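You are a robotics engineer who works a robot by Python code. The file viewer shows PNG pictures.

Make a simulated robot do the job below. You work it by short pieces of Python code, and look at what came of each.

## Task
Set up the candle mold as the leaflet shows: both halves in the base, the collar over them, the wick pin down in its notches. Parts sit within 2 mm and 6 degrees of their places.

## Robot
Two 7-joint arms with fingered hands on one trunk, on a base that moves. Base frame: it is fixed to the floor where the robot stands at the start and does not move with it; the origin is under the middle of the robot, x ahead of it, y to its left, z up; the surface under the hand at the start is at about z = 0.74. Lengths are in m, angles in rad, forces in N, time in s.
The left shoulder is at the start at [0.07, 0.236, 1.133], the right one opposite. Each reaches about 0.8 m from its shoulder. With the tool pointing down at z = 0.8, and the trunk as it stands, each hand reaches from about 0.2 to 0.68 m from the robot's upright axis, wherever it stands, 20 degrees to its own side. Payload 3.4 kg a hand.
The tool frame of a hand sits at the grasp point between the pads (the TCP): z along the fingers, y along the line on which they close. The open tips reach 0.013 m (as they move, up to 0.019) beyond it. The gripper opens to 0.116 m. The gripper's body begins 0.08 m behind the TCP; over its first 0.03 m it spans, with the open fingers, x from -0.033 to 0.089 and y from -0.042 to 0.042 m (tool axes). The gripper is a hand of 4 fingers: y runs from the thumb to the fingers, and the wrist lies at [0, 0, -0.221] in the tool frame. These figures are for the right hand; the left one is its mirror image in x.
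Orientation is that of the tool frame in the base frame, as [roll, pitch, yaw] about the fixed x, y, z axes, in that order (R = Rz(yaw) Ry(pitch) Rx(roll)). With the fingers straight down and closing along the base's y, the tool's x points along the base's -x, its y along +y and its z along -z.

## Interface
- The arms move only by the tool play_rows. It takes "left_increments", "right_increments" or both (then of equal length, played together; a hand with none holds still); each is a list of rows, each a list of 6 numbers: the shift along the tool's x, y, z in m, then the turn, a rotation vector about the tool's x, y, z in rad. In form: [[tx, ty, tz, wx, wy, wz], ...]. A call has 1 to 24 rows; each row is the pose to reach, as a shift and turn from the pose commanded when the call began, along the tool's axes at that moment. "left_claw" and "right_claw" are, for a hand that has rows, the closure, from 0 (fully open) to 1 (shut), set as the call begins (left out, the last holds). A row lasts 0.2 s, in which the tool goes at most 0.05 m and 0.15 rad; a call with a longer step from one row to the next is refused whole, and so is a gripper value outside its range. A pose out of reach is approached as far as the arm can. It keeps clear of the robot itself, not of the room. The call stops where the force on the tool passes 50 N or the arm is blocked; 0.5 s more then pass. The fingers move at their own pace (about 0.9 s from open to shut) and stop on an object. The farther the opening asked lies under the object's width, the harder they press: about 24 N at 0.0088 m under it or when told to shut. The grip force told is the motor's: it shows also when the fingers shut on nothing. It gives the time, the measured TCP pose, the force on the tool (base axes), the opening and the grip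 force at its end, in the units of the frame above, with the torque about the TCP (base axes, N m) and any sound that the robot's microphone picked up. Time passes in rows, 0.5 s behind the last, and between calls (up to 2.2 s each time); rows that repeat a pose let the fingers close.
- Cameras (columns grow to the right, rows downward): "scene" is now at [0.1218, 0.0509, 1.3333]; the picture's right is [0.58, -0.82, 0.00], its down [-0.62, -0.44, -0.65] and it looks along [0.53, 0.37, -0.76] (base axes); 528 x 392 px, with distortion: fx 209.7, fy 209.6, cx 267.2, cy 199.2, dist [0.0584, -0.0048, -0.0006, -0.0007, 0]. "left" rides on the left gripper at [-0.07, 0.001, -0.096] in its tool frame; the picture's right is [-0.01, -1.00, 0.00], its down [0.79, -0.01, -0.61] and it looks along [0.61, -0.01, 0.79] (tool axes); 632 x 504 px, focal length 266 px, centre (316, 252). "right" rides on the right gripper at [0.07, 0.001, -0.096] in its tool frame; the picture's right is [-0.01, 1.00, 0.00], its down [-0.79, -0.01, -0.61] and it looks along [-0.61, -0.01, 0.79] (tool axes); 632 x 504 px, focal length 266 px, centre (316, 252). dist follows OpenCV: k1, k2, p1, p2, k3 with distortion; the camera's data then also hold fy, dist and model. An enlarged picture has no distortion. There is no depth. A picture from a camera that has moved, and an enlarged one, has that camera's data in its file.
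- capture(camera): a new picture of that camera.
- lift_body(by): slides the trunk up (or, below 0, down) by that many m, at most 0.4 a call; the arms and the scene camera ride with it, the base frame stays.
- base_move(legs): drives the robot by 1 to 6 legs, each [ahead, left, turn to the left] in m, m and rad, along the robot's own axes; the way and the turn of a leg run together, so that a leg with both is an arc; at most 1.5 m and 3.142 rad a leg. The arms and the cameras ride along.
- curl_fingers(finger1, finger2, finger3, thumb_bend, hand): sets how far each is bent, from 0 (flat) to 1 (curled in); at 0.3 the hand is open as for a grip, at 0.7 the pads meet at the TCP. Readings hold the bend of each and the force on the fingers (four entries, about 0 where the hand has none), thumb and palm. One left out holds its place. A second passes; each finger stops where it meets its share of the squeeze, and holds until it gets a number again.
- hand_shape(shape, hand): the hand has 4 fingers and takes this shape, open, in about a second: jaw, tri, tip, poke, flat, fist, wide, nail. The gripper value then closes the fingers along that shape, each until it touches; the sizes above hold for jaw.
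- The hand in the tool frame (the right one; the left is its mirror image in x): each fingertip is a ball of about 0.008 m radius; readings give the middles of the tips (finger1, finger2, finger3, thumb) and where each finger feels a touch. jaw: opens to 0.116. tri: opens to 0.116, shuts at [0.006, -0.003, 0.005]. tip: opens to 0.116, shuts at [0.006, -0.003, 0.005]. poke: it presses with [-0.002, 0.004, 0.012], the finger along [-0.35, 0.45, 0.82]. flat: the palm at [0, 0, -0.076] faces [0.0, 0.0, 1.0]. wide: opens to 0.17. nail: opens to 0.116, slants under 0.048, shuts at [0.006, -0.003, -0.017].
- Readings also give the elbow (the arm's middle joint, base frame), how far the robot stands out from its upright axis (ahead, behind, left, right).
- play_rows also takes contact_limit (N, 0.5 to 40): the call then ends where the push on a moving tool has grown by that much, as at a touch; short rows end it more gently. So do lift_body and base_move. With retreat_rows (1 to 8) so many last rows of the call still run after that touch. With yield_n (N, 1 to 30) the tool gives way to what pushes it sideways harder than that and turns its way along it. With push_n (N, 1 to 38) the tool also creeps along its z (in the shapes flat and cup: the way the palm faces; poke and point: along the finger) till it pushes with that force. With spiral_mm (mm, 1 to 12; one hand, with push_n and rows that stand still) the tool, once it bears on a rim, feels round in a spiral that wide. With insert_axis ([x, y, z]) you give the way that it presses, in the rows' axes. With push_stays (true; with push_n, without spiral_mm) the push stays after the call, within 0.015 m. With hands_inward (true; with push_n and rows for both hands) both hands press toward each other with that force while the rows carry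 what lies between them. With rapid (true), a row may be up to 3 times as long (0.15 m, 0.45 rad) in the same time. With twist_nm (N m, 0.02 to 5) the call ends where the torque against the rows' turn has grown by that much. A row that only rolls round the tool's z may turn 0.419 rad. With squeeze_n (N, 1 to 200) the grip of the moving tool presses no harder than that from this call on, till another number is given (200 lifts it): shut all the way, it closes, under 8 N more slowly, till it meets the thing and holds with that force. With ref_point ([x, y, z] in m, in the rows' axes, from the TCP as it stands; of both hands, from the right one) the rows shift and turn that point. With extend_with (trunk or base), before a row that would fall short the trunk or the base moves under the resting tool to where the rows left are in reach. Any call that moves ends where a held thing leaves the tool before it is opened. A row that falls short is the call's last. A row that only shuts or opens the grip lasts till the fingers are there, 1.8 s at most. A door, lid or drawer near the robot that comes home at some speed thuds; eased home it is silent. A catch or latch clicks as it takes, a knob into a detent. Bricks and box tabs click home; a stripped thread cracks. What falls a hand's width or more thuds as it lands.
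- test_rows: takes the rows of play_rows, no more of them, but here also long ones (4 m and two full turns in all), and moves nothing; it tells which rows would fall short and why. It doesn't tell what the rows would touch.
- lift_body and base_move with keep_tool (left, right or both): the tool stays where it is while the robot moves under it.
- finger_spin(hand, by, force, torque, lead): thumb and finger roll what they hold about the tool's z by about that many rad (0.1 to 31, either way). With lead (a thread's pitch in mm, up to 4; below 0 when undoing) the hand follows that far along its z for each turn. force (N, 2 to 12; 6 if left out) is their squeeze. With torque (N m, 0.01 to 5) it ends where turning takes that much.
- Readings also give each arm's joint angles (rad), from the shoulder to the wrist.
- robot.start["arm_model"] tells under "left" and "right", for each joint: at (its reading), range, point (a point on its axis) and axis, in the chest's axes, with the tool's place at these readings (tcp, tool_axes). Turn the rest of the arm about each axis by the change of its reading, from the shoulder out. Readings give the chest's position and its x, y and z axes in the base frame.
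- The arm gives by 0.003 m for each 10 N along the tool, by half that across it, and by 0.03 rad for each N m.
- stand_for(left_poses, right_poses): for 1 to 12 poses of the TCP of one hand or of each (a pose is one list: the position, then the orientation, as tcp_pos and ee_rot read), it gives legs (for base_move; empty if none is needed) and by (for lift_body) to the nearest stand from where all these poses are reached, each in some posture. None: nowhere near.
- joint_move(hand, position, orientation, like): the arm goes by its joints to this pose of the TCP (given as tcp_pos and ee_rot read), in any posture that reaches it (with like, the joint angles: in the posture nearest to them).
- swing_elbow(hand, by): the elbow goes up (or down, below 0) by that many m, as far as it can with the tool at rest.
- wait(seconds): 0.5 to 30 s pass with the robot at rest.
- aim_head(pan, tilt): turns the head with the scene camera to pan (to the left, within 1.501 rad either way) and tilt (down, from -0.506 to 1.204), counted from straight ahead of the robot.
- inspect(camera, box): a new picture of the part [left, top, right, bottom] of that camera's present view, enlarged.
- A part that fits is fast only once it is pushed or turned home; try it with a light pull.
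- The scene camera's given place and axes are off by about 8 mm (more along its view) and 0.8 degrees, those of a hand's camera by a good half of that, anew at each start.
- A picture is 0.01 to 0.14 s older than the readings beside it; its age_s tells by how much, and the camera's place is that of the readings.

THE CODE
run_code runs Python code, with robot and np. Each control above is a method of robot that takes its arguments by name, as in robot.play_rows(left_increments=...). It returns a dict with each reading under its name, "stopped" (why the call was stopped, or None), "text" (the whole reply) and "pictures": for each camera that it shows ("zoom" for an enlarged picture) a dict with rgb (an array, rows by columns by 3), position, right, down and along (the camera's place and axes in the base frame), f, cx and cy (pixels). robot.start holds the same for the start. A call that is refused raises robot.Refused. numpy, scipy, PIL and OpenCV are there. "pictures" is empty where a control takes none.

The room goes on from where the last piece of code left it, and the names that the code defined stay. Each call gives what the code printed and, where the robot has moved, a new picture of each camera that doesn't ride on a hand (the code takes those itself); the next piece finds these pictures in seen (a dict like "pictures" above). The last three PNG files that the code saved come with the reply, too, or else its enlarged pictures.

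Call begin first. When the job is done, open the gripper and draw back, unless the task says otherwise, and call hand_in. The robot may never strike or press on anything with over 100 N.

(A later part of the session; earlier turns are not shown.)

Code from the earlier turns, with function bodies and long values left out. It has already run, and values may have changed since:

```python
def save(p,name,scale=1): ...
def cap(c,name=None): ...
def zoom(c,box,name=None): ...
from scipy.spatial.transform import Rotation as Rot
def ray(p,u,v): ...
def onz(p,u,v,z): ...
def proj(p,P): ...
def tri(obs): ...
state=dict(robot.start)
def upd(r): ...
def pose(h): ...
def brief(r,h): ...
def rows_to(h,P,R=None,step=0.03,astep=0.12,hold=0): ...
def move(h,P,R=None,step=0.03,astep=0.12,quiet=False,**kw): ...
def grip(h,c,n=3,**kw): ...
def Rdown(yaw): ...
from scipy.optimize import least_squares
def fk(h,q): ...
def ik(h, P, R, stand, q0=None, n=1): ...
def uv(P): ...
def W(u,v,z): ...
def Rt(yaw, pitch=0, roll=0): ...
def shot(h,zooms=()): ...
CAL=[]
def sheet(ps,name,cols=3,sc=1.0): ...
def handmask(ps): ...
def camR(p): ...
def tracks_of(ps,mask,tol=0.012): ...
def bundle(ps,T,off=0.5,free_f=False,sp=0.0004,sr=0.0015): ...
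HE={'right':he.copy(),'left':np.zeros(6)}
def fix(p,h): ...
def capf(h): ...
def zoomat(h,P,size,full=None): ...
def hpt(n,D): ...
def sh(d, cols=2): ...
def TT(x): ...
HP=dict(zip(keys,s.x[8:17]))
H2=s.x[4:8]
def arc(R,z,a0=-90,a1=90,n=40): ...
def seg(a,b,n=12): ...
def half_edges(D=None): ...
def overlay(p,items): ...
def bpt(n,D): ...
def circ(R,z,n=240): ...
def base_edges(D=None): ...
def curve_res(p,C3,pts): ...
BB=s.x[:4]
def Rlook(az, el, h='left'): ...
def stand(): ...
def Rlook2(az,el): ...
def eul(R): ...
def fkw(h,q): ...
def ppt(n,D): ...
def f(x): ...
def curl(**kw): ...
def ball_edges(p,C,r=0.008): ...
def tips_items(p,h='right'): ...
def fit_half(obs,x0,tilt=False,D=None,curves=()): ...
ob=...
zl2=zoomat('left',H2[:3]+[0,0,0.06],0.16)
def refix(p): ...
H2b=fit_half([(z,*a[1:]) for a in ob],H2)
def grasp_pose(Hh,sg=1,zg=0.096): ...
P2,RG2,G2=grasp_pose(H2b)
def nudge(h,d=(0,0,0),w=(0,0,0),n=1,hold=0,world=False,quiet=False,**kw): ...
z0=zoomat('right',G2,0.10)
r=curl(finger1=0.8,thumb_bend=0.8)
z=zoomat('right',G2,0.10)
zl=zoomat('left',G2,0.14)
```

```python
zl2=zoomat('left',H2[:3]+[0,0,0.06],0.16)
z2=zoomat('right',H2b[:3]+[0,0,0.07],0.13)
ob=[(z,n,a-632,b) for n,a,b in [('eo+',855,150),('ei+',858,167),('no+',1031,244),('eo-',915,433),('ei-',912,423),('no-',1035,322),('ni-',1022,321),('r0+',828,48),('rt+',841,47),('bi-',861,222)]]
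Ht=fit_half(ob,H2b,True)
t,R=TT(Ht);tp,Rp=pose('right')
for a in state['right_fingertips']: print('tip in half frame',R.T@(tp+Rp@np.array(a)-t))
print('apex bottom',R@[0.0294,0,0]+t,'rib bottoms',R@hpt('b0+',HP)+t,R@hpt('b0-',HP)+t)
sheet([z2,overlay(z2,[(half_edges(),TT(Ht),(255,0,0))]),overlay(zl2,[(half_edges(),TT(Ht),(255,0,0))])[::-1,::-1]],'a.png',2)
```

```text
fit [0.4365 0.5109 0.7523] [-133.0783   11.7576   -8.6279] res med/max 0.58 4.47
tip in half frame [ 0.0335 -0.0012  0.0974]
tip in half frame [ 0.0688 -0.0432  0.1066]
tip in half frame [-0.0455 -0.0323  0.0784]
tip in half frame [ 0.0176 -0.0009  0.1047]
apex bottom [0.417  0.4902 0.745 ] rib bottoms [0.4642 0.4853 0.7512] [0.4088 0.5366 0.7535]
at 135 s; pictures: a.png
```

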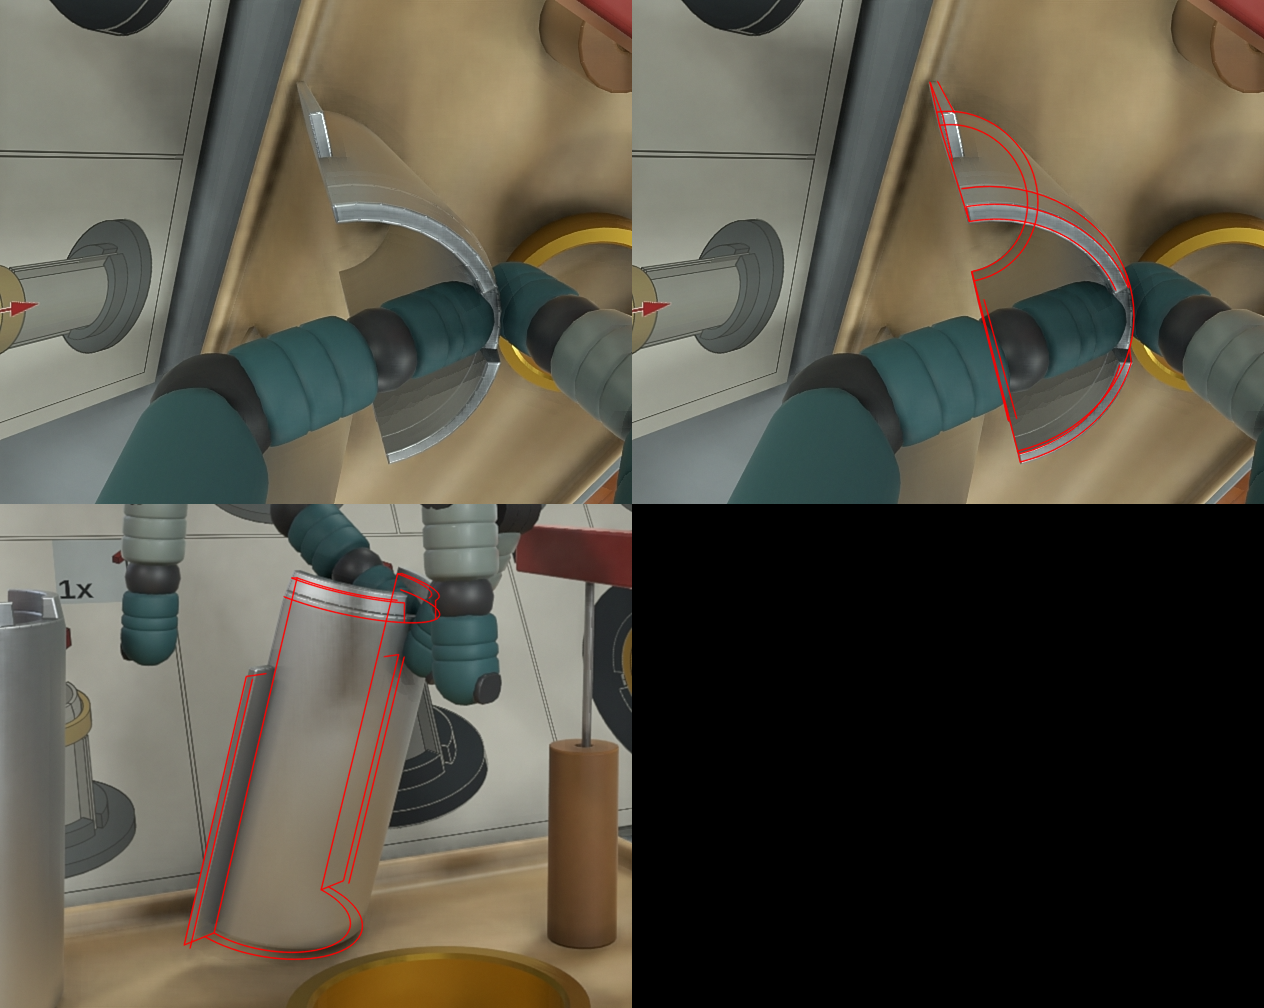

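```python
def rigid(h,d=(0,0,0),w=(0,0,0),about=None,n=4,hold=0,quiet=False,**kw):
    # world shift d of point 'about' and world rotation vector w
    tp,Rp=pose(h);about=tp if about is None else np.array(about);rows=[]
    for i in range(n):
        s_=(i+1)/n;Rw=Rot.from_rotvec(np.array(w)*s_).as_matrix()
        P=about+np.array(d)*s_+Rw@(tp-about);rows.append(list(np.r_[Rp.T@(P-tp),Rp.T@np.array(w)*s_]))
    r=upd(robot.play_rows(**{h+'_increments':rows+[rows[-1]]*hold},**kw))
    if not quiet or r['stopped']: brief(r,h)
    return r
t,R=TT(Ht);pinch=t+R@[0.0274,0,0.1]
rigid('right',(0,0,0.003),n=2,hold=2);print(state['right_mean force'])
rigid('right',(0.003,0.003,0.0),(-Ht[4],-Ht[5],0),about=pinch+[0,0,0.003],n=12,hold=2);print(state['right_mean force'],state['right_bend'])
zl2=zoomat('left',H2[:3]+[0,0,0.06],0.17)
z2=zoomat('right',H2b[:3]+[-0.005,-0.005,0.07],0.13)
sheet([z2,zl2['rgb'][::-1,::-1]],'a.png',2)
```

```text
t 136.1 stop: None pos [0.399, 0.4958, 0.8464] rot [3.139, 0.006, -0.842] F [-0.1, -0.2, -1.2] T [0.03, 0.03, -0.02] w 0.0021 gf 13.7 ff [13.9, 0.0, 0.1, 0.0, 13.7, 0.0]
[-0.48, -0.09, -0.58]
t 139.0 stop: None pos [0.4041, 0.499, 0.8421] rot [2.893, -0.051, -0.834] F [-0.3, -1.3, 0.0] T [0.01, 0.0, -0.03] w 0.0024 gf 14.0 ff [14.4, 0.1, 0.0, 0.0, 14.4, 0.0]
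[0.37, 0.29, -1.08] [0.61, 0.35, 0.35, 0.89]
at 139 s; pictures: scene, a.png
```

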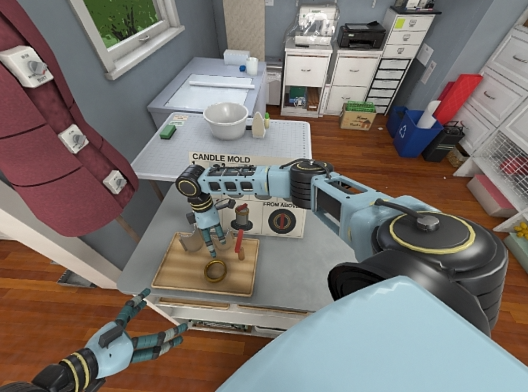

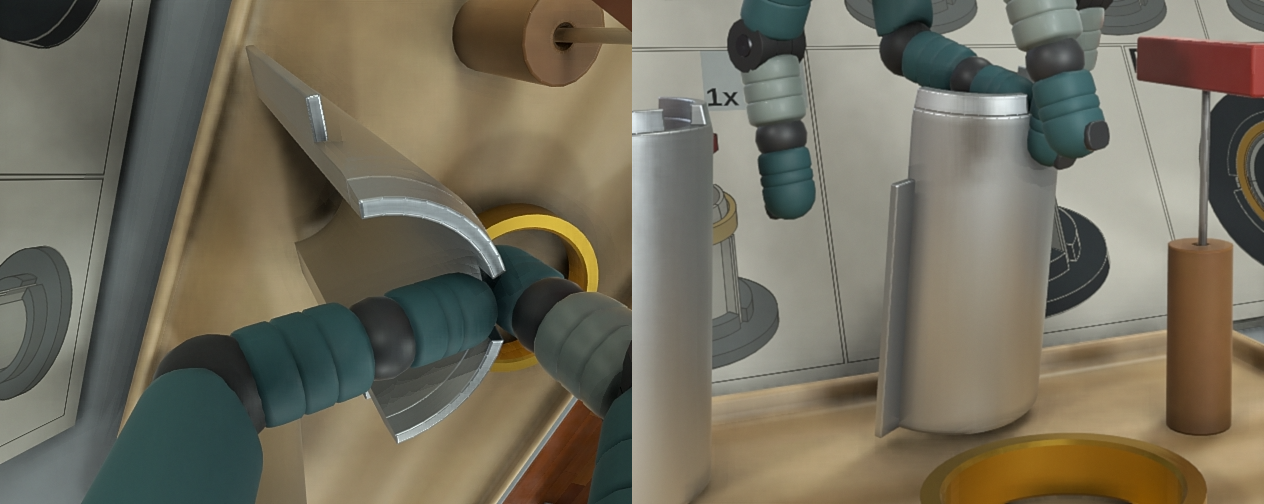

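```python
ob=[(z2,n,a,b) for n,a,b in [('eo+',363,199),('ei+',363,218),('no+',504,270),('ni+',494,277),('eo-',398,442),('ei-',395,433),('no-',502,341),('ni-',490,341),('r0+',306,96),('rt+',319,95),('bi-',296,243),('b0+',247,46)]]
Ht=fit_half(ob,H2b,True);t,R=TT(Ht);tp,Rp=pose('right')
for a in state['right_fingertips']: print('tip in half frame',R.T@(tp+Rp@np.array(a)-t))
ap=R@[0.0294,0,0]+t;print('apex bottom',ap,'rib bottoms',R@hpt('b0+',HP)+t,R@hpt('b0-',HP)+t)
if np.hypot(Ht[4],Ht[5])<0.15:
    rigid('right',(0,0,0),(-Ht[4],-Ht[5],0),about=t+R@[0.0274,0,0.06],n=3)
    r=rigid('right',(0,0,-0.008),n=8,hold=0,contact_limit=2.0)
    r=upd(robot.wait(seconds=0.5));print(r['right_mean force'],r['right_bend'],r['right_fingertips'])
zl2=zoomat('left',H2[:3]+[0,0,0.06],0.17)
z2=zoomat('right',H2b[:3]+[-0.005,-0.005,0.07],0.13)
sheet([z2,zl2['rgb'][::-1,::-1]],'a.png',2)
```

```text
fit [0.4387 0.4954 0.7498] [-133.1047    2.7056   -9.1367] res med/max 0.95 3.57
tip in half frame [ 0.0303 -0.0023  0.0985]
tip in half frame [ 0.0624 -0.0427  0.115 ]
tip in half frame [-0.0469 -0.0352  0.0705]
tip in half frame [ 0.0156 -0.001   0.1076]
apex bottom [0.4189 0.474  0.7457] rib bottoms [0.466  0.4695 0.753 ] [0.4113 0.5213 0.7467]
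at 139 s; pictures: a.png
```

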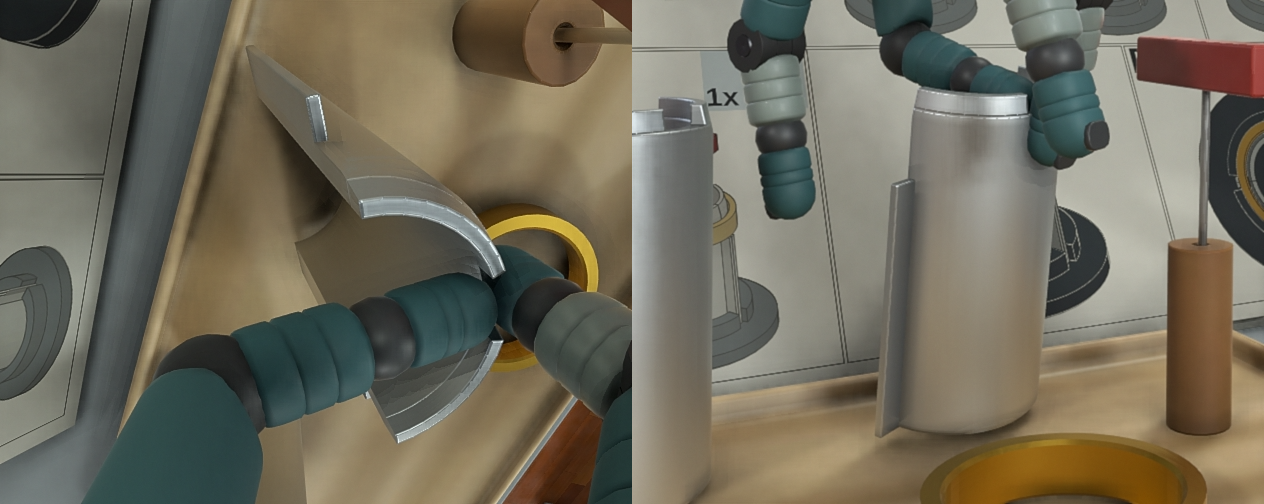

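```python
rigid('right',(0,0,-0.002),(-Ht[4],-Ht[5],0),about=t+R@[0.0274,0,0.07],n=4)
r=rigid('right',(0,0,-0.008),n=8,hold=0,contact_limit=2.0)
r=upd(robot.wait(seconds=0.5));print(r['right_mean force'],r['right_bend'],r['right_fingertips'])
zl2=zoomat('left',H2[:3]+[0,0,0.06],0.17)
z2=zoomat('right',H2b[:3]+[-0.005,-0.005,0.07],0.13)
sheet([z2,zl2['rgb'][::-1,::-1]],'a.png',2)
```

```text
t 140.3 stop: None pos [0.4067, 0.5005, 0.8403] rot [2.742, 0.019, -0.832] F [0.4, -0.2, -1.1] T [-0.01, 0.0, 0.02] w 0.0027 gf 14.8 ff [14.5, 0.0, 0.0, 0.1, 14.7, 0.0]
t 141.6 stop: stopped in row 4 (right hand): the force on the tool changed by as much as was asked; the commanded pose now lies on the row's line, as far along as the tool got pos [0.4064, 0.4995, 0.8385] rot [2.741, 0.017, -0.831] F [-0.6, 0.1, -0.9] T [-0.02, 0.02, 0.01] w 0.0027 gf 15.0 ff [14.4, 0.0, 0.1, 0.0, 14.6, 0.0]
[-0.29, 0.12, -0.58] [0.61, 0.35, 0.35, 0.89] [[0.0192, 0.0208, 0.0059], [-0.0189, 0.0593, 0.0051], [-0.0191, -0.0589, 0.0036], [0.0186, 0.0112, -0.0085]]
at 142 s; pictures: scene, a.png
```

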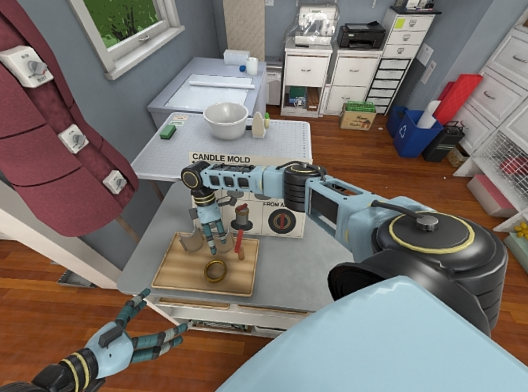

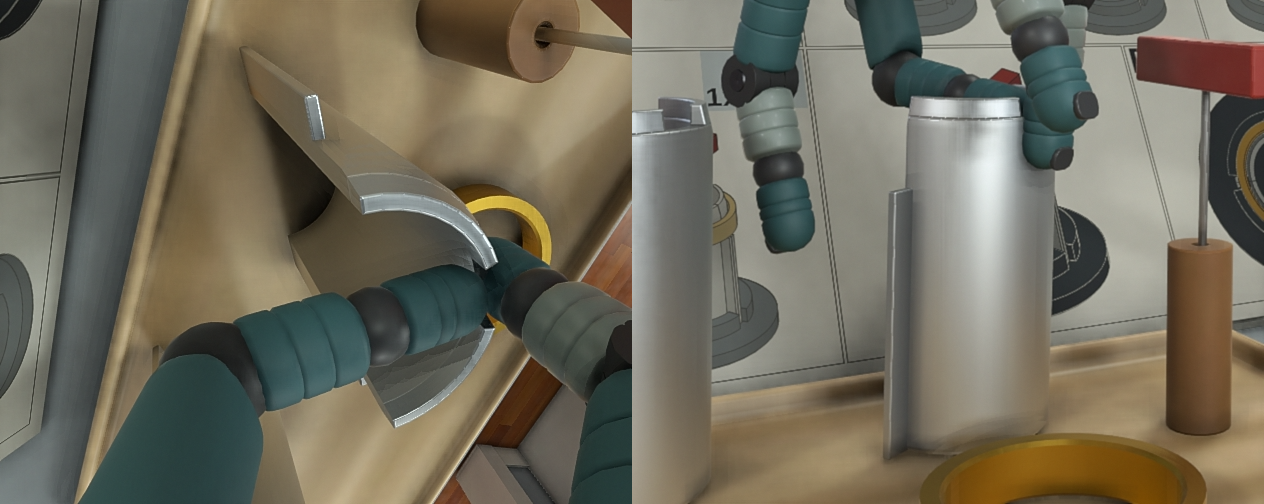

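```python
r=rigid('right',(0,0,-0.0007),n=1,hold=2);print(r['right_mean force'])
r=curl(finger1=0.56,thumb_bend=0.78)
r=curl(finger1=0.54,thumb_bend=0.68)
zl2=zoomat('left',H2[:3]+[0,0,0.06],0.17)
z2=zoomat('right',H2b[:3]+[-0.005,-0.005,0.07],0.13)
sheet([z2,zl2['rgb'][::-1,::-1]],'a.png',2)
```

```text
t 142.7 stop: None pos [0.4064, 0.4992, 0.8379] rot [2.741, 0.017, -0.831] F [-0.6, -0.9, 1.8] T [-0.03, 0.02, -0.02] w 0.0029 gf 14.8 ff [14.6, 0.1, 0.0, 0.0, 14.7, 0.1]
[0.31, 0.06, 0.93]
None [0.56, 0.35, 0.35, 0.78] [[0.019, 0.0288, 0.0048], [-0.0189, 0.0593, 0.0051], [-0.0191, -0.0589, 0.0036], [0.0185, 0.0018, -0.0005]] [0.1, 0.0, 0.0, 0.0, 0.1, 0.0] 0.0127 0.1
None [0.54, 0.35, 0.35, 0.67] [[0.0192, 0.0324, 0.0057], [-0.0189, 0.0593, 0.0051], [-0.0191, -0.0589, 0.0036], [0.0185, -0.011, 0.004]] [0.0, 0.0, 0.0, 0.0, 0.1, 0.0] 0.0273 0.1
at 145 s; pictures: scene, a.png
```

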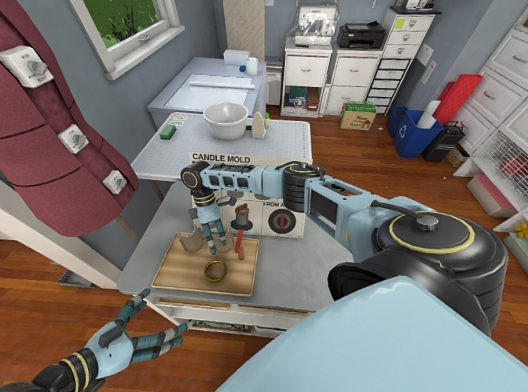

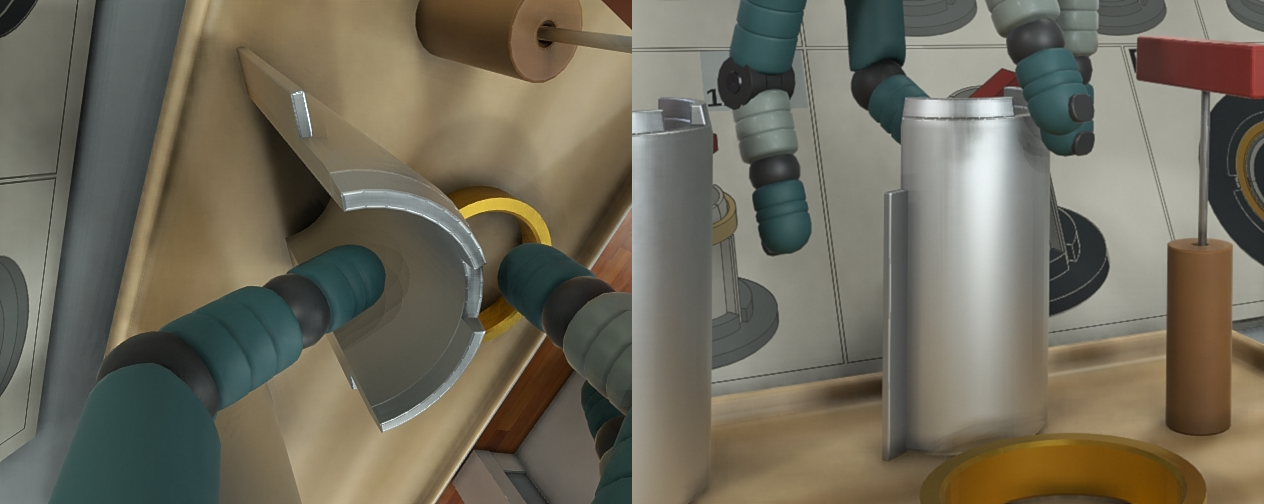

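```python
ob=[(z2,n,a,b) for n,a,b in [('eo+',341,193),('ei+',344,211),('no+',485,262),('ni+',474,268),('eo-',383,432),('ei-',380,423),('no-',487,331),('ni-',474,331),('r0+',291,93),('rt+',304,91),('bi-',287,239),('b0+',239,47)]]
fit_half(ob,H2b,True);H2c=fit_half(ob,H2b)
rigid('right',(0,0,0.05),n=5)
P2,RG2,G2=grasp_pose(H2c,1,0.094)
r=move('right',P2+[0,0,0.04],RG2,step=0.01,astep=0.06)
curl(finger1=0.64,thumb_bend=0.64)
r=move('right',P2+[0,0,0.032],RG2,step=0.01);upd(robot.wait(seconds=0.5))
z=zoomat('right',G2+[0.006,0.006,0.0],0.10)
sheet([z,overlay(z,[(half_edges(),TT(H2c),(255,0,0)),tips_items(z)])],'a.png',2)
```

```text
fit [0.4292 0.4939 0.7437] [-132.6004   -0.1641    0.4475] res med/max 0.59 2.99
fit [0.4299 0.4942 0.7436] [-132.6025] res med/max 1.2 2.79
t 146.4 stop: None pos [0.4081, 0.5007, 0.8877] rot [2.742, 0.017, -0.833] F [-0.2, 0.0, 1.0] T [0.01, -0.02, -0.01] w 0.0273 gf 0.0 ff [0.1, 0.0, 0.0, 0.0, 0.0, 0.0]
t 148.4 stop: None pos [0.3955, 0.4865, 0.8822] rot [-3.141, 0.002, -0.741] F [0.1, 0.4, -0.4] T [0.0, 0.0, -0.02] w 0.0273 gf 0.1 ff [0.0, 0.1, 0.1, 0.1, 0.1, 0.0]
None [0.63, 0.35, 0.35, 0.63] [[0.0187, 0.0178, 0.0054], [-0.0189, 0.0593, 0.0051], [-0.0191, -0.0589, 0.0036], [0.0193, -0.0166, 0.0036]] [0.0, 0.0, 0.0, 0.0, 0.0, 0.1] 0.0192 0.1
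t 150.1 stop: None pos [0.3978, 0.4864, 0.875] rot [3.14, 0.002, -0.739] F [-0.1, 0.3, -0.7] T [0.0, 0.03, -0.02] w 0.0187 gf 0.1 ff [0.0, 0.0, 0.0, 0.0, 0.0, 0.1]
at 151 s; pictures: scene, a.png
```

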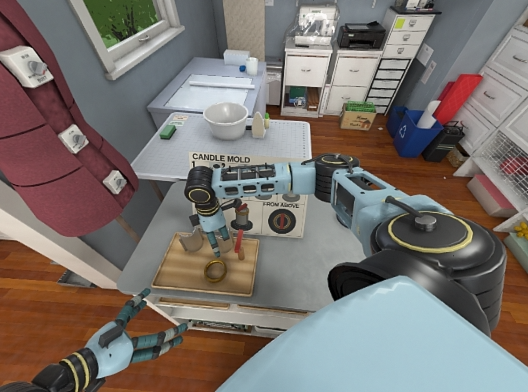

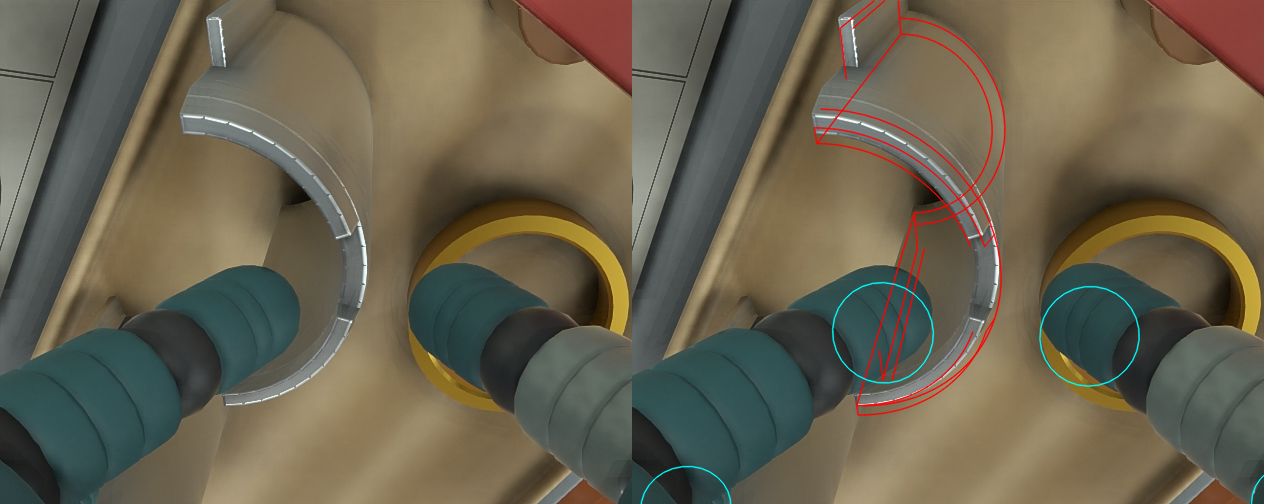

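```python
Cn=np.mean([p['tcp'][1].T@(p['position']-p['tcp'][0]) for p in CAL],0)
Rn=Rot.from_matrix([p['tcp'][1].T@camR(p) for p in CAL]).mean().as_matrix()
print(len(CAL),Cn,np.std([p['tcp'][1].T@(p['position']-p['tcp'][0]) for p in CAL],0))
def camtool(): return Cn+Rn@HE['right'][:3],Rn@Rot.from_rotvec(HE['right'][3:]).as_matrix()
def viatcp(p):
    # camera pose rebuilt from the TCP reading, so that hand-relative offsets carry no reading noise
    q=dict(p);t,R=p['tcp'];c,r=camtool();q['position']=t+R@c;q['right'],q['down'],q['along']=(R@r).T;return q
_zoomat=zoomat
def zr_(P,size): return viatcp(_zoomat('right',P,size,viatcp(capf('right'))))
z=viatcp(z)
ob=[(z,n,a,b) for n,a,b in [('eo+',181,115),('ei+',182,132),('no+',351,236),('ni+',337,239),('eo-',227,405),('ei-',226,395),('no-',351,320),('ni-',338,317),('r0+',208,18),('rt+',220,17),('bi-',281,208),('rw+',275,10)]]
fit_half(ob,H2b,True);H2d=fit_half(ob,H2b)
P2,RG2,G2=grasp_pose(H2d,1,0.094);tp,Rp=pose('right');print('to go',Rp.T@(P2-tp),Rot.from_matrix(Rp.T@RG2).as_rotvec())
o1=overlay(z,[(half_edges(),TT(H2d),(255,0,0)),tips_items(z)])
r=move('right',P2,RG2,step=0.005,contact_limit=4)
upd(robot.wait(seconds=0.5))
z=zr_(G2,0.09)
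sheet([o1,z],'a.png',2)
```

```text
20 [ 0.0697 -0.0001 -0.0965] [0.0007 0.0007 0.001 ]
fit [0.4302 0.495  0.7433] [-132.6227   -0.2092   -0.0647] res med/max 0.76 3.89
fit [0.4301 0.4953 0.7433] [-132.6319] res med/max 0.9 4.22
to go [-0.0013 -0.001   0.0326] [0.0016 0.002  0.0031]
t 152.6 stop: None pos [0.3978, 0.4875, 0.8426] rot [-3.138, -0.002, -0.745] F [-0.1, 0.0, -0.4] T [-0.01, 0.0, -0.01] w 0.0187 gf 0.1 ff [0.0, 0.0, 0.0, 0.0, 0.0, 0.0]
at 153 s; pictures: scene, a.png
```

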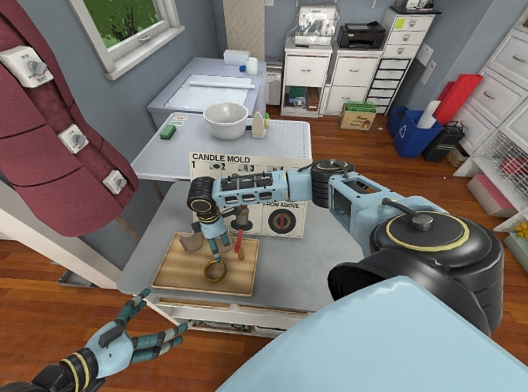

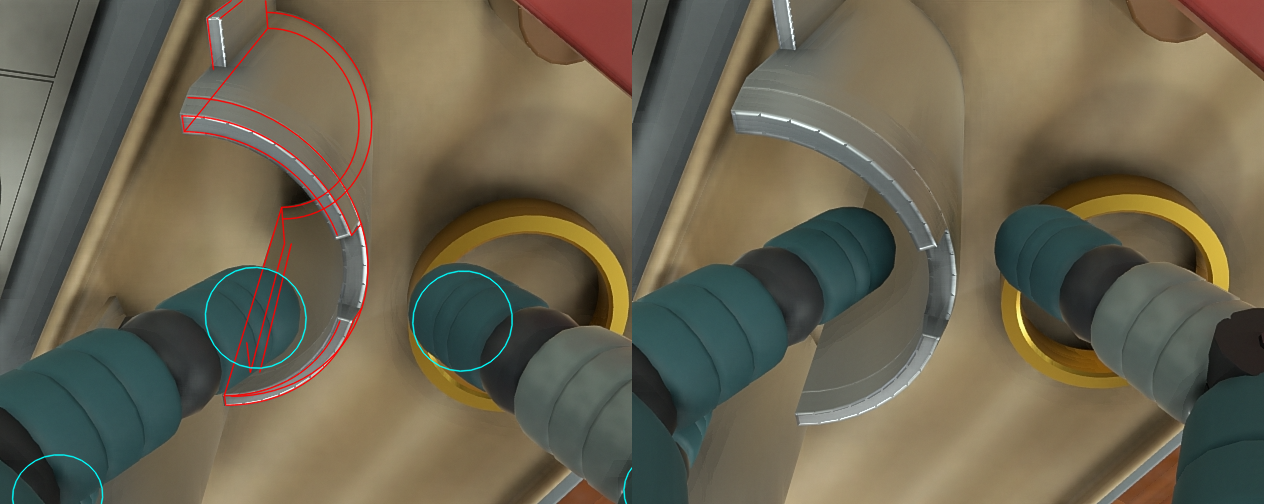

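```python
for b in(0.675,0.69,0.70,0.71,0.72):
    r=curl(finger1=b,thumb_bend=b)
    ft=np.array(r['right_fingertips'])
    if abs(ft[0,1]+ft[3,1])/2>0.002 or r['right_finger forces'][0]>8: break
z=zr_(G2,0.09);zl2=zoomat('left',H2[:3]+[0,0,0.06],0.17)
sheet([z,zl2['rgb'][::-1,::-1]],'a.png',2)
```

```text
None [0.67, 0.35, 0.35, 0.67] [[0.0189, 0.0115, 0.0051], [-0.0189, 0.0593, 0.0051], [-0.0191, -0.0589, 0.0036], [0.019, -0.012, 0.0045]] [0.0, 0.0, 0.0, 0.0, 0.1, 0.0] 0.0097 0.2
None [0.69, 0.35, 0.35, 0.7] [[0.0186, 0.0093, 0.0051], [-0.0189, 0.0593, 0.0051], [-0.0191, -0.0589, 0.0036], [0.0189, -0.0096, 0.0058]] [1.0, 0.0, 0.1, 0.0, 0.9, 0.0] 0.0039 1.7
None [0.69, 0.35, 0.35, 0.7] [[0.0187, 0.0086, 0.0058], [-0.0189, 0.0593, 0.0051], [-0.0191, -0.0589, 0.0036], [0.0187, -0.0066, 0.0057]] [5.0, 0.0, 0.0, 0.1, 5.3, 0.1] 0.0013 5.1
None [0.69, 0.35, 0.35, 0.69] [[0.0187, 0.0086, 0.0058], [-0.0189, 0.0593, 0.0051], [-0.0191, -0.0589, 0.0036], [0.0186, -0.0076, 0.0028]] [4.6, 0.0, 0.0, 0.0, 4.5, 0.0] 0.0015 4.5
None [0.67, 0.35, 0.35, 0.7] [[0.019, 0.0122, 0.005], [-0.0189, 0.0593, 0.0051], [-0.0191, -0.0589, 0.0036], [0.0192, -0.004, 0.0043]] [5.7, 0.0, 0.0, 0.0, 6.0, 0.0] 0.001 5.7
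at 159 s; pictures: scene, a.png
```

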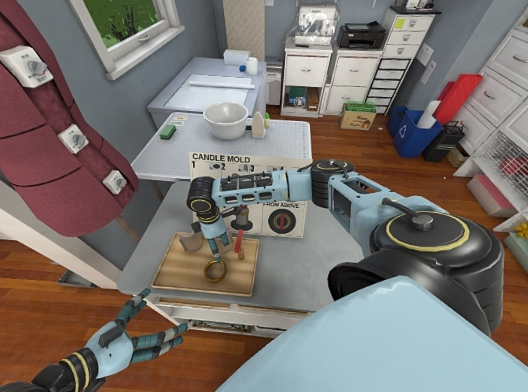

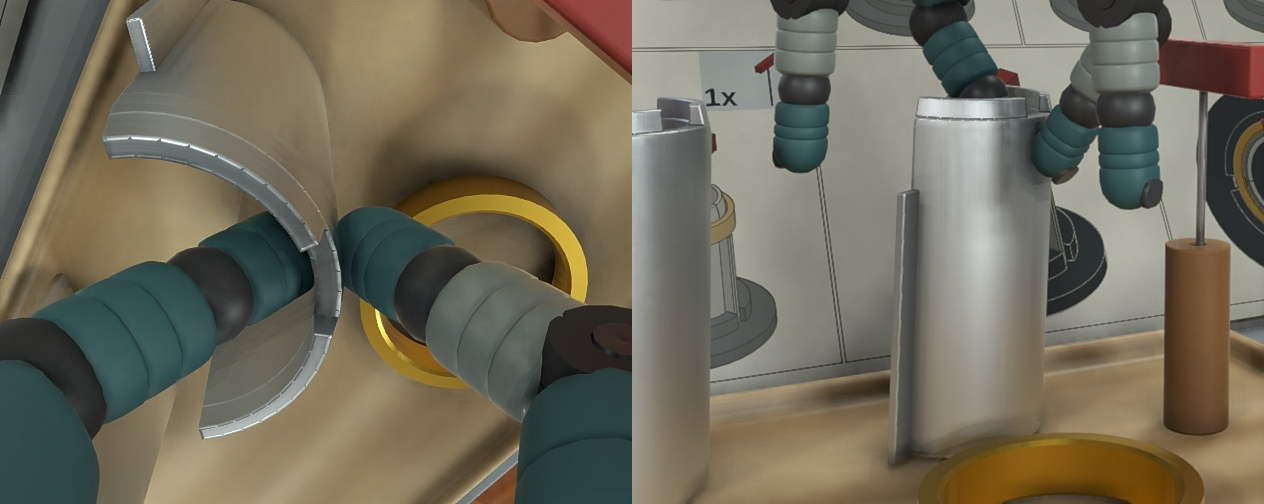

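```python
r=curl(finger1=0.75)
r=curl(finger1=0.75,thumb_bend=0.70)
r=curl(finger1=0.8)
z=zr_(G2,0.09);zl2=zoomat('left',H2[:3]+[0,0,0.06],0.17)
sheet([z,zl2['rgb'][::-1,::-1]],'a.png',2)
```

```text
None [0.71, 0.35, 0.35, 0.71] [[0.0193, 0.0083, 0.0029], [-0.0189, 0.0593, 0.0051], [-0.0191, -0.0589, 0.0036], [0.0196, -0.0077, 0.0043]] [7.5, 0.0, 0.0, 0.0, 7.5, 0.0] 0.0004 7.8
None [0.73, 0.35, 0.35, 0.68] [[0.0188, 0.0029, 0.0001], [-0.0189, 0.0593, 0.0051], [-0.0191, -0.0589, 0.0036], [0.0196, -0.0112, 0.0044]] [11.8, 0.1, 0.0, 0.0, 12.1, 0.1] 0.0003 11.6
None [0.73, 0.35, 0.35, 0.7] [[0.0189, 0.0043, 0.0005], [-0.0189, 0.0593, 0.0051], [-0.0191, -0.0589, 0.0036], [0.0186, -0.0104, 0.0063]] [10.4, 0.1, 0.0, 0.0, 10.6, 0.0] 0.0005 11.1
at 163 s; pictures: scene, a.png
```

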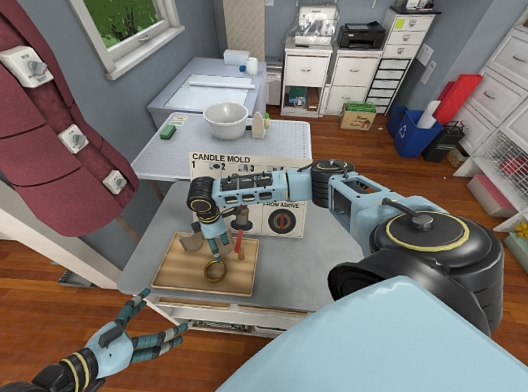

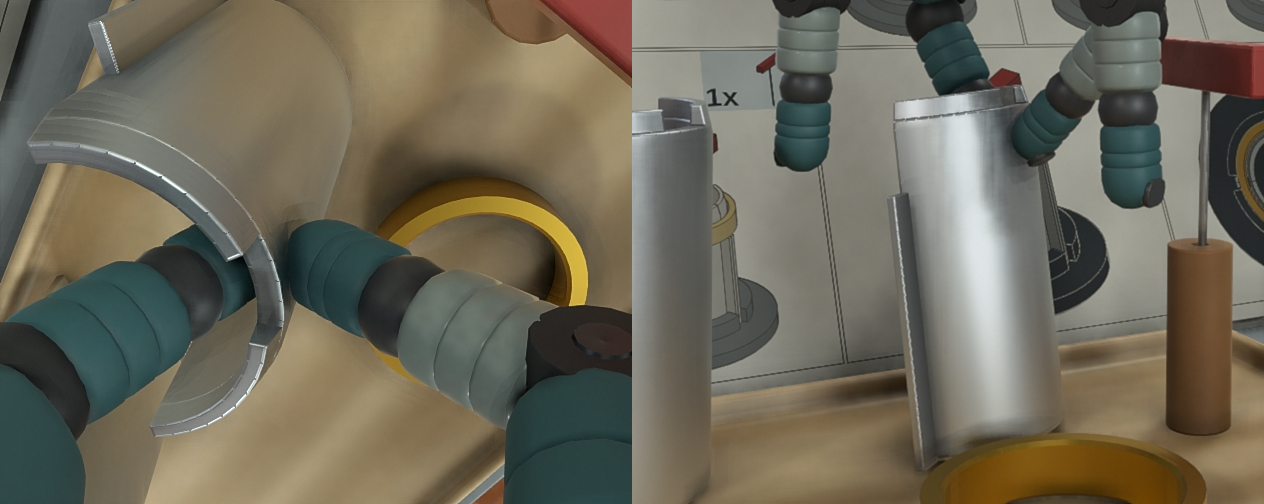

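```python
for b in(0.715,0.725,0.735):
    r=curl(thumb_bend=b);ft=np.array(r['right_fingertips'])
    if (ft[0,1]+ft[3,1])/2>-0.001: break
r=upd(robot.wait(seconds=1.5));print(r['right_bend'],r['right_fingertips'],r['right_finger forces'],r['right_mean force'])
z=zr_(G2,0.09);zl2=zoomat('left',H2[:3]+[0,0,0.06],0.17)
sheet([z,zl2['rgb'][::-1,::-1]],'a.png',2)
```

```text
None [0.73, 0.35, 0.35, 0.68] [[0.0188, 0.0053, 0.0], [-0.0189, 0.0593, 0.0051], [-0.0191, -0.0589, 0.0036], [0.0193, -0.0091, 0.004]] [15.6, 0.0, 0.0, 0.0, 16.0, 0.1] 0.0 16.2
None [0.73, 0.35, 0.35, 0.7] [[0.0187, 0.0027, -0.0016], [-0.0189, 0.0593, 0.0051], [-0.0191, -0.0589, 0.0036], [0.0191, -0.0111, 0.006]] [7.4, 0.1, 0.0, 0.1, 7.4, 0.1] 0.0009 7.6
None [0.71, 0.35, 0.35, 0.72] [[0.0193, 0.007, 0.0001], [-0.0189, 0.0593, 0.0051], [-0.0191, -0.0589, 0.0036], [0.0182, -0.0062, 0.004]] [16.9, 0.0, 0.0, 0.0, 17.4, 0.0] 0.0001 16.9
[0.71, 0.35, 0.35, 0.72] [[0.019, 0.0076, -0.0004], [-0.0189, 0.0593, 0.0051], [-0.0191, -0.0589, 0.0036], [0.0182, -0.0062, 0.004]] [17.0, 0.0, 0.0, 0.0, 17.4, 0.1] [0.07, -0.09, -0.06]
at 167 s; pictures: scene, a.png
```

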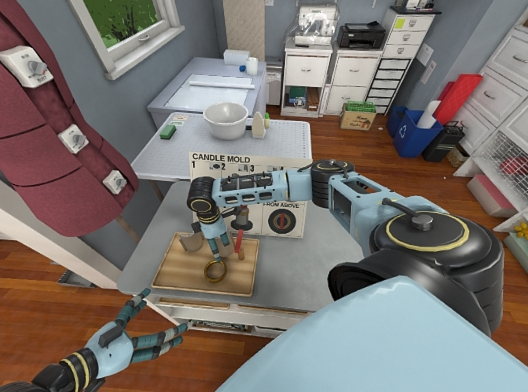

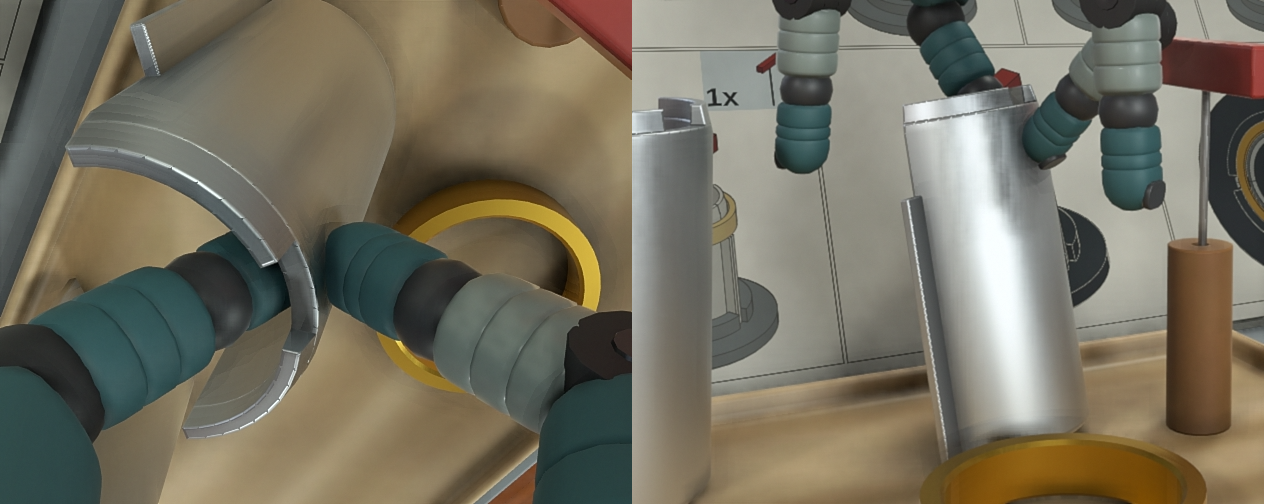

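```python
def inhand(x,p):
    t,R=TT(x);tp,Rp=p['tcp'];return Rp.T@(t-tp),Rp.T@R
r=rigid('right',(0,0,0.015),n=5,hold=3);print(r['right_mean force'])
za=zr_(G2+[0,0,0.005],0.12)
r=upd(robot.wait(seconds=6));print(r['right_bend'],r['right_fingertips'],r['right_finger forces'],r['right_mean force'])
z=zr_(G2+[0,0,0.005],0.12)
sheet([za,z],'a.png',2)
```

```text
t 168.5 stop: None pos [0.3962, 0.4878, 0.8567] rot [-3.135, -0.001, -0.745] F [0.2, 0.9, -1.2] T [0.02, 0.04, 0.02] w 0.0001 gf 16.8 ff [17.0, 0.0, 0.0, 0.0, 17.3, 0.0]
[-0.09, 0.17, -1.39]
[0.71, 0.35, 0.35, 0.72] [[0.019, 0.0076, -0.0004], [-0.0189, 0.0593, 0.0051], [-0.0191, -0.0589, 0.0036], [0.0182, -0.0062, 0.004]] [17.1, 0.0, 0.0, 0.0, 17.4, 0.1] [-0.02, 0.0, -1.41]
at 175 s; pictures: scene, a.png
```

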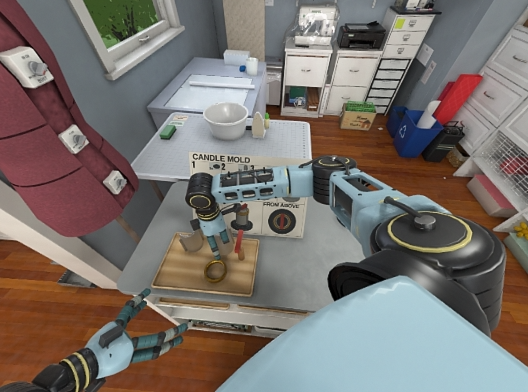

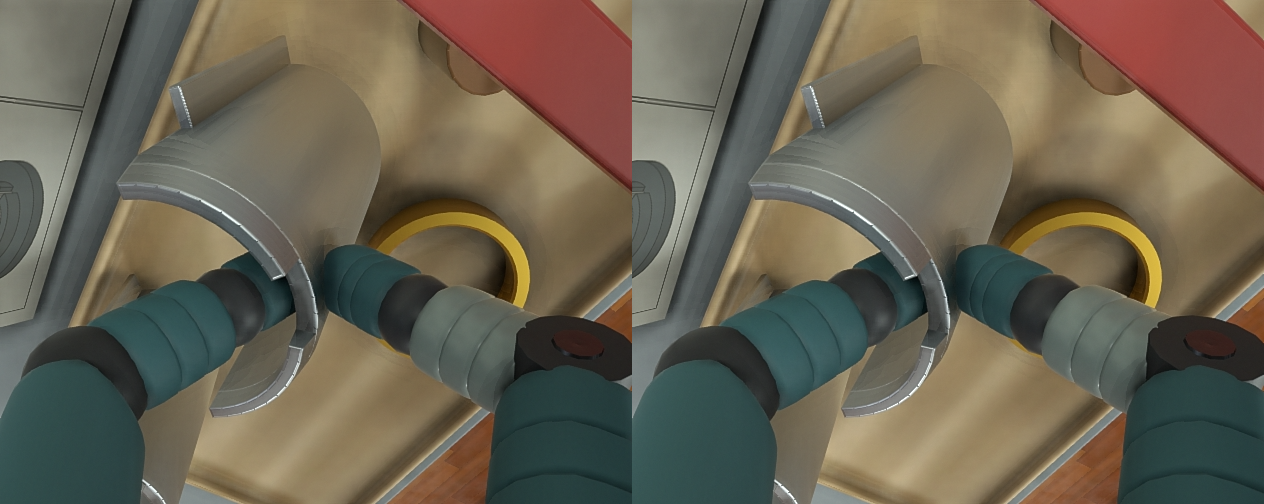

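```python
ob=[(z,n,a,b) for n,a,b in [('eo+',118,181),('ei+',121,198),('no+',285,276),('ni+',273,280),('eo-',212,417),('ei-',213,409),('no-',302,348),('ni-',291,349),('r0+',170,88),('rt+',180,85),('rb+',286,36),('rw+',290,64)]]
Ht=fit_half(ob,H2d,True,curves=[(z,HP['Ro'],0,380,140),(z,HP['Ro'],0,338,76)])
IH=inhand(Ht,z);print(IH)
t,R=TT(Ht);tp,Rp=pose('right')
for a in state['right_fingertips']: print('tip in half frame',R.T@(tp+Rp@np.array(a)-t))
o1=overlay(z,[(half_edges(),TT(Ht),(255,0,0))])
def tcp_for(part_t,part_R,IH): 
    Rp=part_R@IH[1].T;return np.array(part_t)-Rp@IH[0],Rp
def part_now(IH):
    tp,Rp=pose('right');return tp+Rp@IH[0],Rp@IH[1]
rigid('right',(0,0,0.005),(-Ht[4],-Ht[5],0),about=t+R@[0.0274,0,0.095],n=5)
rigid('right',(0,0,0.14),n=10,hold=2)
print(part_now(IH)[0],state['right_joint angles'],state['right_mean force'])
z=zr_(part_now(IH)[0]+part_now(IH)[1]@[0.01,0,0.08],0.12)
sheet([o1,overlay(z,[(half_edges(),part_now(IH),(255,0,0))])],'a.png',2)
```

```text
fit [0.4164 0.482  0.7582] [-123.3587   -8.9549    6.3515] res med/max 0.56 3.66
(array([ 0.0187, -0.0088,  0.0986]), array([[ 0.1599,  0.9869, -0.0233],
       [ 0.9674, -0.1614, -0.1954],
       [-0.1966,  0.0087, -0.9805]]))
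tip in half frame [ 0.0354 -0.0032  0.0939]
tip in half frame [ 0.0782 -0.0489  0.0793]
tip in half frame [-0.0358 -0.03    0.1038]
tip in half frame [ 0.021  -0.0017  0.0923]
t 176.0 stop: None pos [0.3974, 0.488, 0.8639] rot [-2.95, 0.025, -0.741] F [0.9, 0.1, -0.9] T [0.01, 0.0, -0.01] w 0.0001 gf 16.6 ff [16.8, 0.1, 0.1, 0.1, 16.8, 0.0]
t 178.5 stop: None pos [0.3976, 0.4894, 1.004] rot [-2.95, 0.025, -0.741] F [0.2, -0.2, -1.1] T [0.02, 0.04, -0.02] w 0.0001 gf 16.4 ff [16.5, 0.1, 0.0, 0.0, 16.7, 0.0]
[0.4281 0.4986 0.9084] [1.197, 0.796, -1.204, 1.981, 1.183, -1.681, -1.826] [0.11, -0.75, -0.94]
at 179 s; pictures: scene, a.png
```

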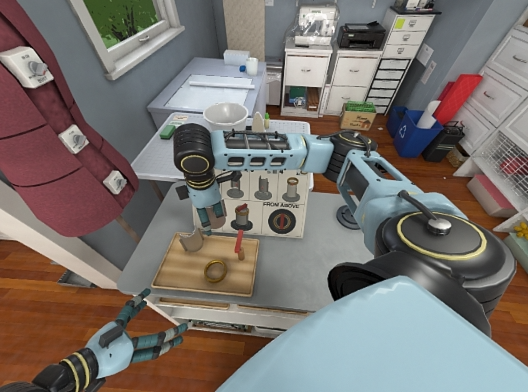

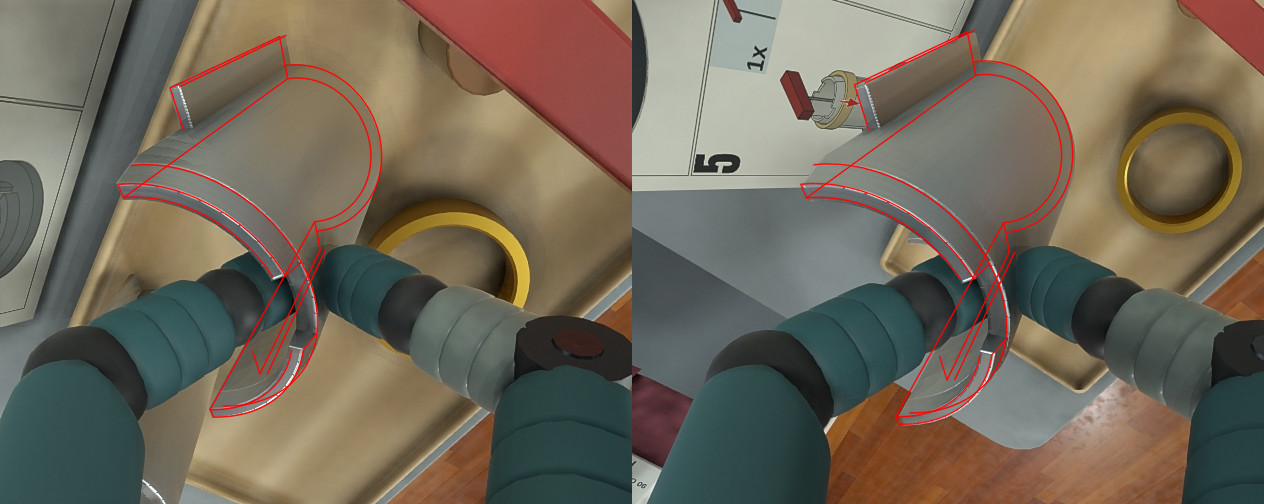

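```python
def Rz(d): return Rot.from_euler('z',np.radians(d)).as_matrix()
def carry(Pp,yaw,IH,step=0.02,astep=0.1,**kw):
    P,R=tcp_for(Pp,Rz(yaw),IH)
    t=robot.test_rows(right_increments=rows_to('right',P,R,0.05,0.15)[:24])['text']
    if 'fall short' in t: print(t);raise Exception('reach')
    r=move('right',P,R,step=step,astep=astep,**kw)
    if r['stopped'] and 'contact_limit' not in kw: raise Exception('stopped')
    return r
BYAW=np.degrees(BB[3])
carry(W(0.55,0.30,0.91),-200,IH)
carry(W(0.57,0.08,0.91),-280,IH)
carry(W(0.63,-0.12,0.88),BYAW,IH)
carry(BB[:3]+[0,0,0.035],BYAW,IH)
upd(robot.wait(seconds=0.5));print(state['right_joint angles'],state['right_finger forces'])
z=zr_(BB[:3]+[0,0,0.075],0.15);z1=zr_(BB[:3]+[0,0,0.02],0.13);zl=zoomat('left',BB[:3]+[0,0,0.07],0.2)
sheet([z,z1,overlay(z,[(half_edges(),part_now(IH),(255,0,0)),(base_edges(),TT(BB),(255,255,0))]),zl['rgb'][::-1,::-1]],'a.png',2)
```

```text
t 181.8 stop: None pos [0.4448, 0.4518, 1.005] rot [-2.94, 0.027, -2.082] F [-1.1, -1.1, -1.4] T [0.0, -0.01, 0.0] w 0.0001 gf 16.6 ff [16.3, 0.1, 0.0, 0.0, 16.3, 0.0]
t 185.9 stop: None pos [0.5591, 0.2348, 1.0038] rot [-2.944, 0.023, 2.808] F [0.3, 0.1, -0.7] T [0.03, -0.03, 0.0] w 0.0001 gf 15.4 ff [15.6, 0.1, 0.0, 0.0, 15.5, 0.1]
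t 188.9 stop: None pos [0.6679, 0.0218, 0.9763] rot [-2.939, 0.019, 1.666] F [-0.2, 0.0, -1.1] T [-0.04, -0.04, -0.03] w 0.0001 gf 15.3 ff [15.6, 0.0, 0.0, 0.0, 15.4, 0.0]
t 190.9 stop: None pos [0.7591, 0.0489, 0.8822] rot [-2.947, 0.031, 1.672] F [-0.8, -0.2, -0.7] T [-0.02, -0.04, -0.02] w 0.0001 gf 15.3 ff [15.3, 0.1, 0.0, 0.1, 15.2, 0.0]
[1.058, 1.487, -1.597, 0.796, 1.941, -1.36, 0.185] [15.3, 0.1, 0.0, 0.0, 15.2, 0.0]
at 191 s; pictures: scene, a.png
```

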